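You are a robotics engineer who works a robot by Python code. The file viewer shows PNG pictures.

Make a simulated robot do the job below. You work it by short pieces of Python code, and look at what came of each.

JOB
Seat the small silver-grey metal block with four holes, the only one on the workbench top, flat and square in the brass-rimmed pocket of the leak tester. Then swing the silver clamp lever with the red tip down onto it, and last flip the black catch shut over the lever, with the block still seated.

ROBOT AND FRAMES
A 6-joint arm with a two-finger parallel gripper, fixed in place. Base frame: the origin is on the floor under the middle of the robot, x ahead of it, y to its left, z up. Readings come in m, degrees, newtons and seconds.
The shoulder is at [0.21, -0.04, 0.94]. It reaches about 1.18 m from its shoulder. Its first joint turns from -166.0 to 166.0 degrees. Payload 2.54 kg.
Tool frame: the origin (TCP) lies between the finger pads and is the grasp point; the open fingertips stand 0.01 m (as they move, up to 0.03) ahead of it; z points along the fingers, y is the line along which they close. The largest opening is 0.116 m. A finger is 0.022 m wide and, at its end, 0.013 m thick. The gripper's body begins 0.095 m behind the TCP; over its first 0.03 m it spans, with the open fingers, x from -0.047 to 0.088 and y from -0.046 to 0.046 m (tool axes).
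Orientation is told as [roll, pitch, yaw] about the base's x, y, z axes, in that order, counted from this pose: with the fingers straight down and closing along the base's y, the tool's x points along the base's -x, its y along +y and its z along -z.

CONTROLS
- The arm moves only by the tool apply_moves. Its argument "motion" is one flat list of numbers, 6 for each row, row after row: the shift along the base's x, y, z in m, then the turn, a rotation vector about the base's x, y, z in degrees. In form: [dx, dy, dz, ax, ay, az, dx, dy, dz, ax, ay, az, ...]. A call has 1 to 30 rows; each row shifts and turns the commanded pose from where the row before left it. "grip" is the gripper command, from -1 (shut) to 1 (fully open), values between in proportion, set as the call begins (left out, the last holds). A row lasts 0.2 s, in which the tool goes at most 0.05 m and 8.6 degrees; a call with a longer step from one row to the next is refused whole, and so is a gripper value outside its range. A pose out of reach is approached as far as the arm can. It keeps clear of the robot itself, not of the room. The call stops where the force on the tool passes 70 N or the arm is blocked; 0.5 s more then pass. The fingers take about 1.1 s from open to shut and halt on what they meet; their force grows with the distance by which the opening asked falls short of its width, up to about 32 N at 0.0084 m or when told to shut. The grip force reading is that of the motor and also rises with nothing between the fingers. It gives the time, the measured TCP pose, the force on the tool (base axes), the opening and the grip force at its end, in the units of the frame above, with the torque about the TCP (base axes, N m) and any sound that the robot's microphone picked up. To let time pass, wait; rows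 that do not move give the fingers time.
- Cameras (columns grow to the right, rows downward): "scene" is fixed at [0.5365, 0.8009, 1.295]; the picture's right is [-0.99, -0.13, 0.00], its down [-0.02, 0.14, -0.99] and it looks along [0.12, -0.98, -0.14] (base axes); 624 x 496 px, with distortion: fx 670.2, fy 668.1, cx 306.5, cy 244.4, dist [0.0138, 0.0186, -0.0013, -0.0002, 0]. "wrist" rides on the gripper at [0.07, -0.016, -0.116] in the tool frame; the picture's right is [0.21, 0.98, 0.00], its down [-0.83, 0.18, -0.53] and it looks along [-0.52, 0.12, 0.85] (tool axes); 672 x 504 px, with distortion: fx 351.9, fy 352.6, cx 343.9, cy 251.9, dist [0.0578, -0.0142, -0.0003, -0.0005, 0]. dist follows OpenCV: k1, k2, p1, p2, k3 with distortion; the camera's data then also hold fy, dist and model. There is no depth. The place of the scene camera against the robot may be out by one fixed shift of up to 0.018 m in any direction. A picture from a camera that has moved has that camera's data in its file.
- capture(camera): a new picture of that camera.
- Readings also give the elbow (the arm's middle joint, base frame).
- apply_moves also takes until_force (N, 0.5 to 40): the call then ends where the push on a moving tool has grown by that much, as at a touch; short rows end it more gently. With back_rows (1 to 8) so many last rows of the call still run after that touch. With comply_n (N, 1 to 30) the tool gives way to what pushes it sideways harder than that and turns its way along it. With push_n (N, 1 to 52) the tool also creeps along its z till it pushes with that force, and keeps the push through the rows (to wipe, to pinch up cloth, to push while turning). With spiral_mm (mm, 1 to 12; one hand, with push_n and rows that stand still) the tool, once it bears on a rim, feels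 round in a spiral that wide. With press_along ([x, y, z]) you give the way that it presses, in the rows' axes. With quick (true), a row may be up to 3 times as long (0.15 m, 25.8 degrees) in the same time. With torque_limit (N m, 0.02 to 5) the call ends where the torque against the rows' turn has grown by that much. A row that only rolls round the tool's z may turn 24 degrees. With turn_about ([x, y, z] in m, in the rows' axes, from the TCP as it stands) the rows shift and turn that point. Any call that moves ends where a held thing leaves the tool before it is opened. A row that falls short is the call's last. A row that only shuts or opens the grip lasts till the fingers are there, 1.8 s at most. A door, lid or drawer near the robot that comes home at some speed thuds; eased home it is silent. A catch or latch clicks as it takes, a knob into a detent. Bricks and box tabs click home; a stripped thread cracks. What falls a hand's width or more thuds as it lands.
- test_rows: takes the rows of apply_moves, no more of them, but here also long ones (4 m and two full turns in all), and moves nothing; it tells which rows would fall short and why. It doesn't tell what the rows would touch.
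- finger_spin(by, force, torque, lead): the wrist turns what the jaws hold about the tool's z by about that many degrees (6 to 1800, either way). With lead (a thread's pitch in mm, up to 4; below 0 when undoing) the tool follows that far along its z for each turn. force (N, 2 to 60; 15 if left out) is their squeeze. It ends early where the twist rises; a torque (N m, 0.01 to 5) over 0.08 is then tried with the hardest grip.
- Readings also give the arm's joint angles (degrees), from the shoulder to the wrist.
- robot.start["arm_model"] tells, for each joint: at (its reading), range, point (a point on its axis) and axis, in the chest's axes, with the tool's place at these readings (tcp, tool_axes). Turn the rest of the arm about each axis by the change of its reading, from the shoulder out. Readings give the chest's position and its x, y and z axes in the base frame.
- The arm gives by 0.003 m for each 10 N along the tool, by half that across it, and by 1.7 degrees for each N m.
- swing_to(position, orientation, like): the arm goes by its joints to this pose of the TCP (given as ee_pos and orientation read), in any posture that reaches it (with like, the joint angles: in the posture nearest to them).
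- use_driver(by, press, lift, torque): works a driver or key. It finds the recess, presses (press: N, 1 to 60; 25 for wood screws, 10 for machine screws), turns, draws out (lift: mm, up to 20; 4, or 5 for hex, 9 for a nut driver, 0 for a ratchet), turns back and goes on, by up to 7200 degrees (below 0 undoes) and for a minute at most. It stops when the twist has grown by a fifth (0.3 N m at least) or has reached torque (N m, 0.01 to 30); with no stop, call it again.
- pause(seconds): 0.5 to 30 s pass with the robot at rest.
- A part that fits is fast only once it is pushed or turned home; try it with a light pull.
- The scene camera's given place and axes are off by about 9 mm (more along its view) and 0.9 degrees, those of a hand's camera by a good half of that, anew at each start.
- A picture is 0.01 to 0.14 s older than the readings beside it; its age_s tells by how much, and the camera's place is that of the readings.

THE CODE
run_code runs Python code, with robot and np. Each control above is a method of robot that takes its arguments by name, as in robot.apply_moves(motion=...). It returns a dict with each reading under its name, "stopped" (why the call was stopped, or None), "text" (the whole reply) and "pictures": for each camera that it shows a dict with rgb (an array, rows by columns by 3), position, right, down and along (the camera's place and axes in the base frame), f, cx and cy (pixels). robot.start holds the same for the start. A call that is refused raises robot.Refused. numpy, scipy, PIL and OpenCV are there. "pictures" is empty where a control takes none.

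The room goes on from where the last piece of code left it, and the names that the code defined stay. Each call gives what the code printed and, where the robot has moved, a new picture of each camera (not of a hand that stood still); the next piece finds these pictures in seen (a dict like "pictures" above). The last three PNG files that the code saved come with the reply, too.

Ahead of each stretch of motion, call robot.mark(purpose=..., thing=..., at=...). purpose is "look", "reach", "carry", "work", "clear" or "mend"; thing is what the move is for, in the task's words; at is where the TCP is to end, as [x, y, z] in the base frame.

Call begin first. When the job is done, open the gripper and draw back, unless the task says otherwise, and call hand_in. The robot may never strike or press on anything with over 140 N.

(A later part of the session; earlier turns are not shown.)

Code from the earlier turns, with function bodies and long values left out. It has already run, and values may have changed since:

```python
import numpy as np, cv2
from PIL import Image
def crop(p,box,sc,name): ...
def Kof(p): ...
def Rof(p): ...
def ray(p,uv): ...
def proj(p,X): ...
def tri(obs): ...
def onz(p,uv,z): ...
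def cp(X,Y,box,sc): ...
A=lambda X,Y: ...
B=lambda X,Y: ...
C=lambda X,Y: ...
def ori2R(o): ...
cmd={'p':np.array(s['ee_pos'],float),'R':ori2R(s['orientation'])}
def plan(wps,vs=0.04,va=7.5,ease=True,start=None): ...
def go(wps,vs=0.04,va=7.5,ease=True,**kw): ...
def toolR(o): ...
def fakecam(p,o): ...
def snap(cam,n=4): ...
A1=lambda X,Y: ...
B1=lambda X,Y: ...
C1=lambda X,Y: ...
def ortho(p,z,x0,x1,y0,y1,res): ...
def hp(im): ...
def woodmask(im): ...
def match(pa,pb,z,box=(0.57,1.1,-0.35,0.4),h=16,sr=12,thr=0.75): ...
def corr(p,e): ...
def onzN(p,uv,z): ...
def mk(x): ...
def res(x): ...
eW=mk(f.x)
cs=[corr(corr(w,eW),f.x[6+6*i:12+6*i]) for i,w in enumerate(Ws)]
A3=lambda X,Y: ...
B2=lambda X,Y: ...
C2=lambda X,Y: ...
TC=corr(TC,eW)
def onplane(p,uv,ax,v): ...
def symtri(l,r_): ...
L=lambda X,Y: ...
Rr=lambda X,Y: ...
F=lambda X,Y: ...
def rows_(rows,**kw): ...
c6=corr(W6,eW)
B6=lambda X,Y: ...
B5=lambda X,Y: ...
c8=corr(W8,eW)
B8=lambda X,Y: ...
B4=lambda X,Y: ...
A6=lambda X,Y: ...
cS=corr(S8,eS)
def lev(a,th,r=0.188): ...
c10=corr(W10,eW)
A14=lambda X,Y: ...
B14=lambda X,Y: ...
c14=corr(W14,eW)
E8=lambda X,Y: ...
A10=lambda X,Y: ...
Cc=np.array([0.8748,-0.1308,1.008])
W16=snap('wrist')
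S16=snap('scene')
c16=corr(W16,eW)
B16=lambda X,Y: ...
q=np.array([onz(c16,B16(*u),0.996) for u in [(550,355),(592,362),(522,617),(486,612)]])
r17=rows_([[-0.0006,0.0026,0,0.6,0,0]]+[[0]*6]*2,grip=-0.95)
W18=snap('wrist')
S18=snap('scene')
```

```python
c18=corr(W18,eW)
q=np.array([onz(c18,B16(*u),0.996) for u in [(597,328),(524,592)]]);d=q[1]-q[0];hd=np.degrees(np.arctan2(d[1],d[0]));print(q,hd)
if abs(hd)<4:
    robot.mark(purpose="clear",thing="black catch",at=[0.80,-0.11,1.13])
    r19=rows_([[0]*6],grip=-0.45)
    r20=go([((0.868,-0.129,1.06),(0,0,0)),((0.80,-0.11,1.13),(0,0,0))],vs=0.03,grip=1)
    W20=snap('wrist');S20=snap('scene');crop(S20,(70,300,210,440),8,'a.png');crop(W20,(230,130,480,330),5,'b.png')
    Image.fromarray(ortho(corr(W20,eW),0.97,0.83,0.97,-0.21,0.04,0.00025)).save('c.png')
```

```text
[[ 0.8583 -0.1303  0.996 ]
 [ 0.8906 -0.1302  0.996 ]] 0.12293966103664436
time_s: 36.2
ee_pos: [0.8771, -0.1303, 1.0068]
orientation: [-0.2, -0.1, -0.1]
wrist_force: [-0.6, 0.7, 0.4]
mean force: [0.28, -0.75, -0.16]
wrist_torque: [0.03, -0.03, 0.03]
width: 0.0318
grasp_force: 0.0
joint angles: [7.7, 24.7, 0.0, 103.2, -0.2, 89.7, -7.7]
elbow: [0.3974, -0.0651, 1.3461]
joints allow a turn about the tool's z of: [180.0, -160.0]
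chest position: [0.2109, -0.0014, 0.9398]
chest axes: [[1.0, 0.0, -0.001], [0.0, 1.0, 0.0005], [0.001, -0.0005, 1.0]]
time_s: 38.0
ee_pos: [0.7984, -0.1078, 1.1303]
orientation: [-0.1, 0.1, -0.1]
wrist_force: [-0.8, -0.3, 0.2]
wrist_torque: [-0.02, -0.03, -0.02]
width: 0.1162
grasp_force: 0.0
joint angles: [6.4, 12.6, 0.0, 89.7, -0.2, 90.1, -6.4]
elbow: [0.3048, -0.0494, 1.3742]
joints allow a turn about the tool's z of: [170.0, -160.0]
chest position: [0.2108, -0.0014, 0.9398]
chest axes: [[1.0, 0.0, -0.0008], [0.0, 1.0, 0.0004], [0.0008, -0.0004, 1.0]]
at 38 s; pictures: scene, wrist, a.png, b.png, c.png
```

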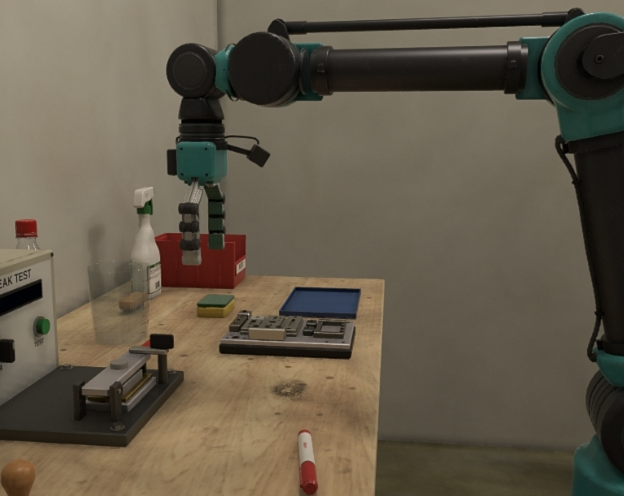

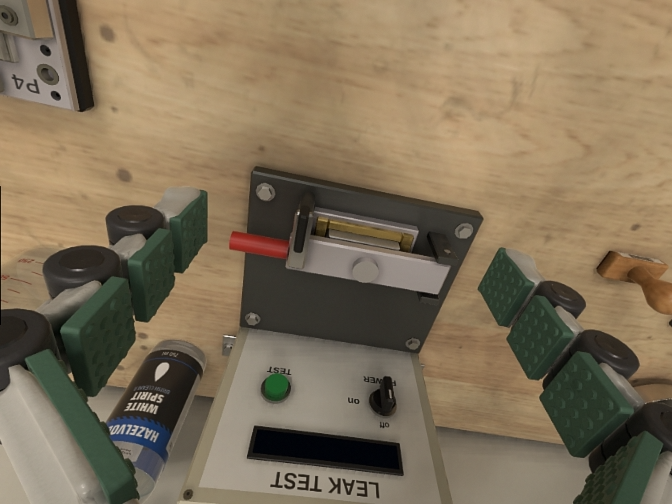

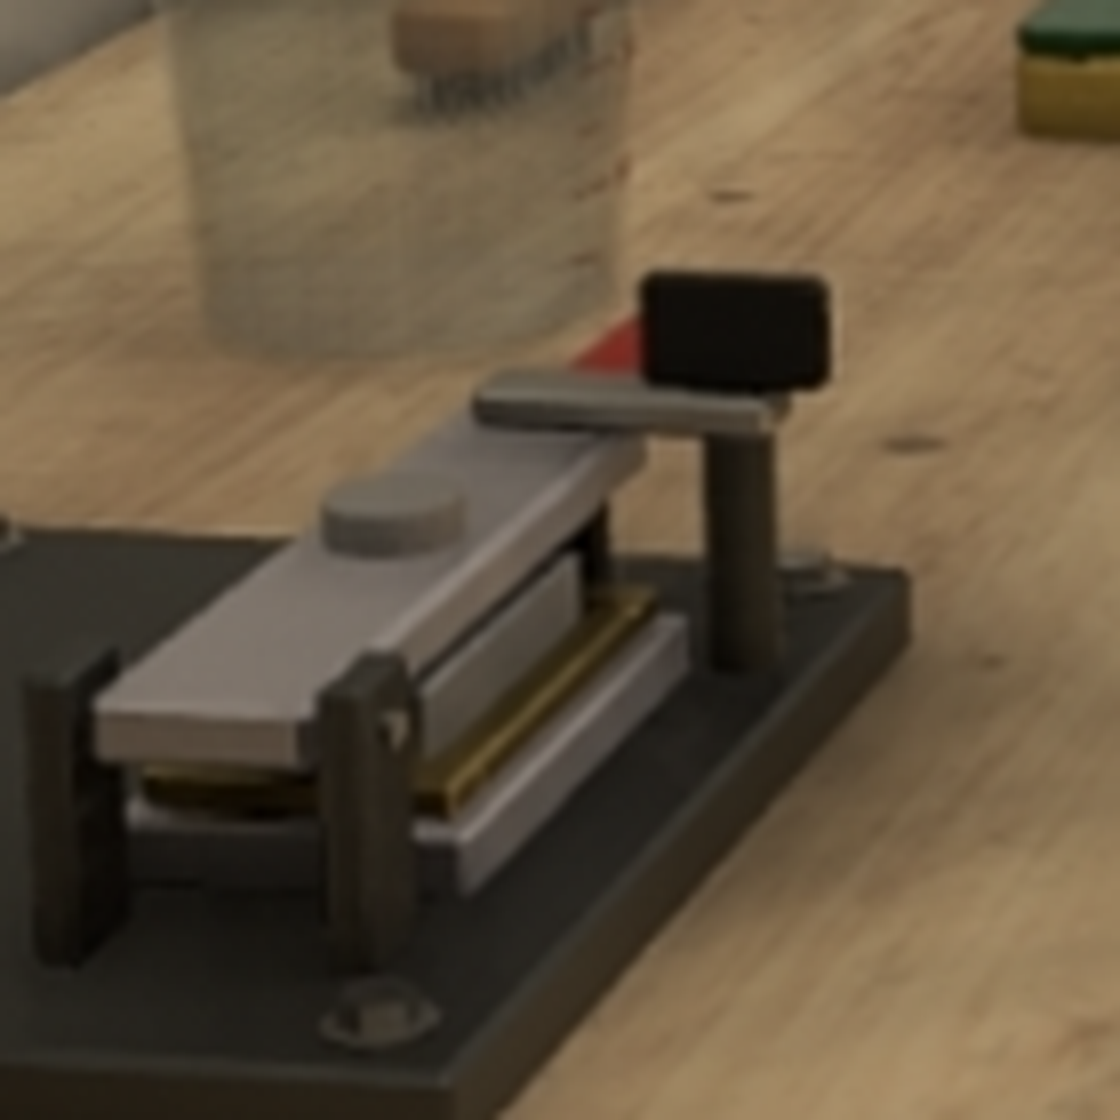

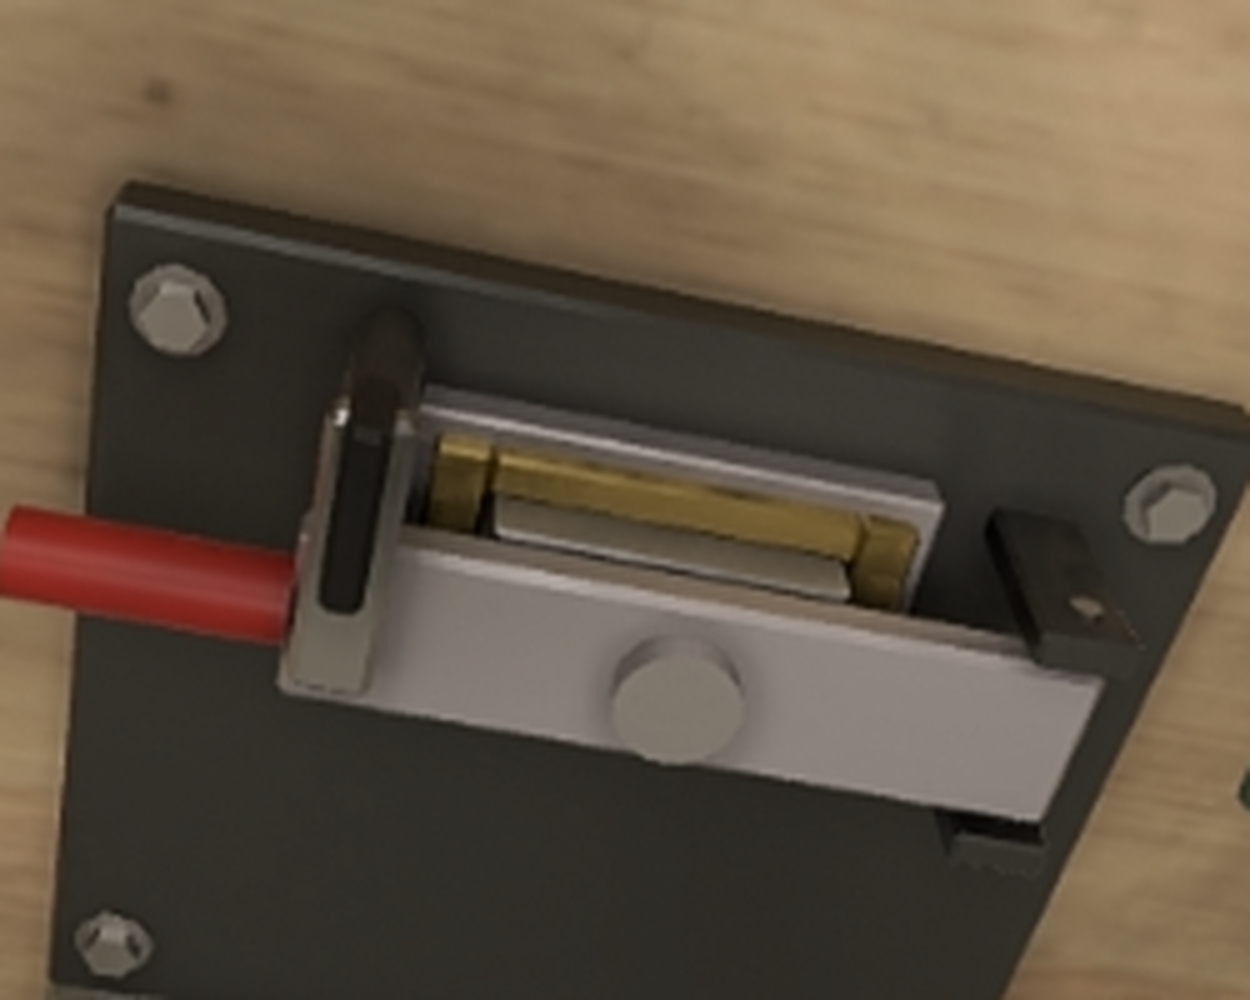

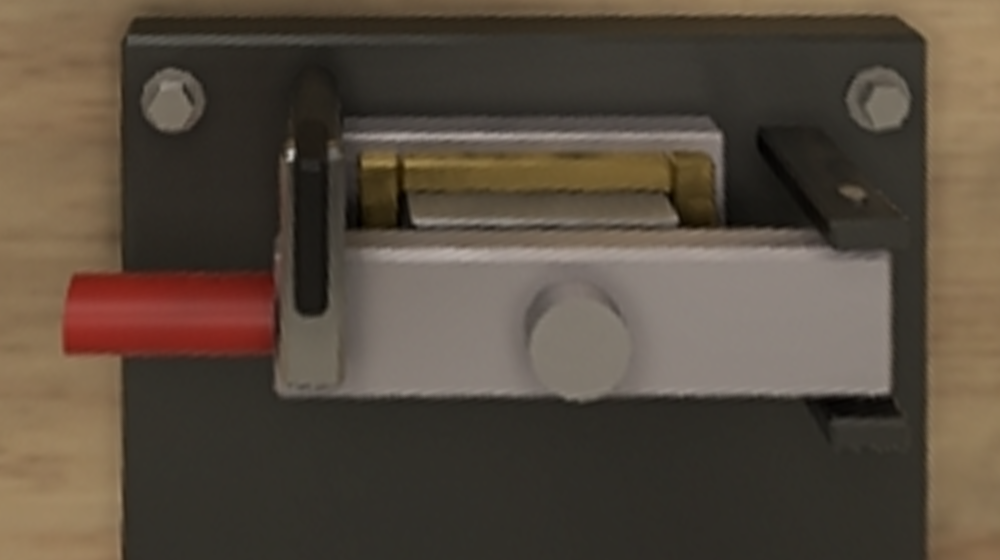

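Request:
hand_in()

```text
Handed in.
```

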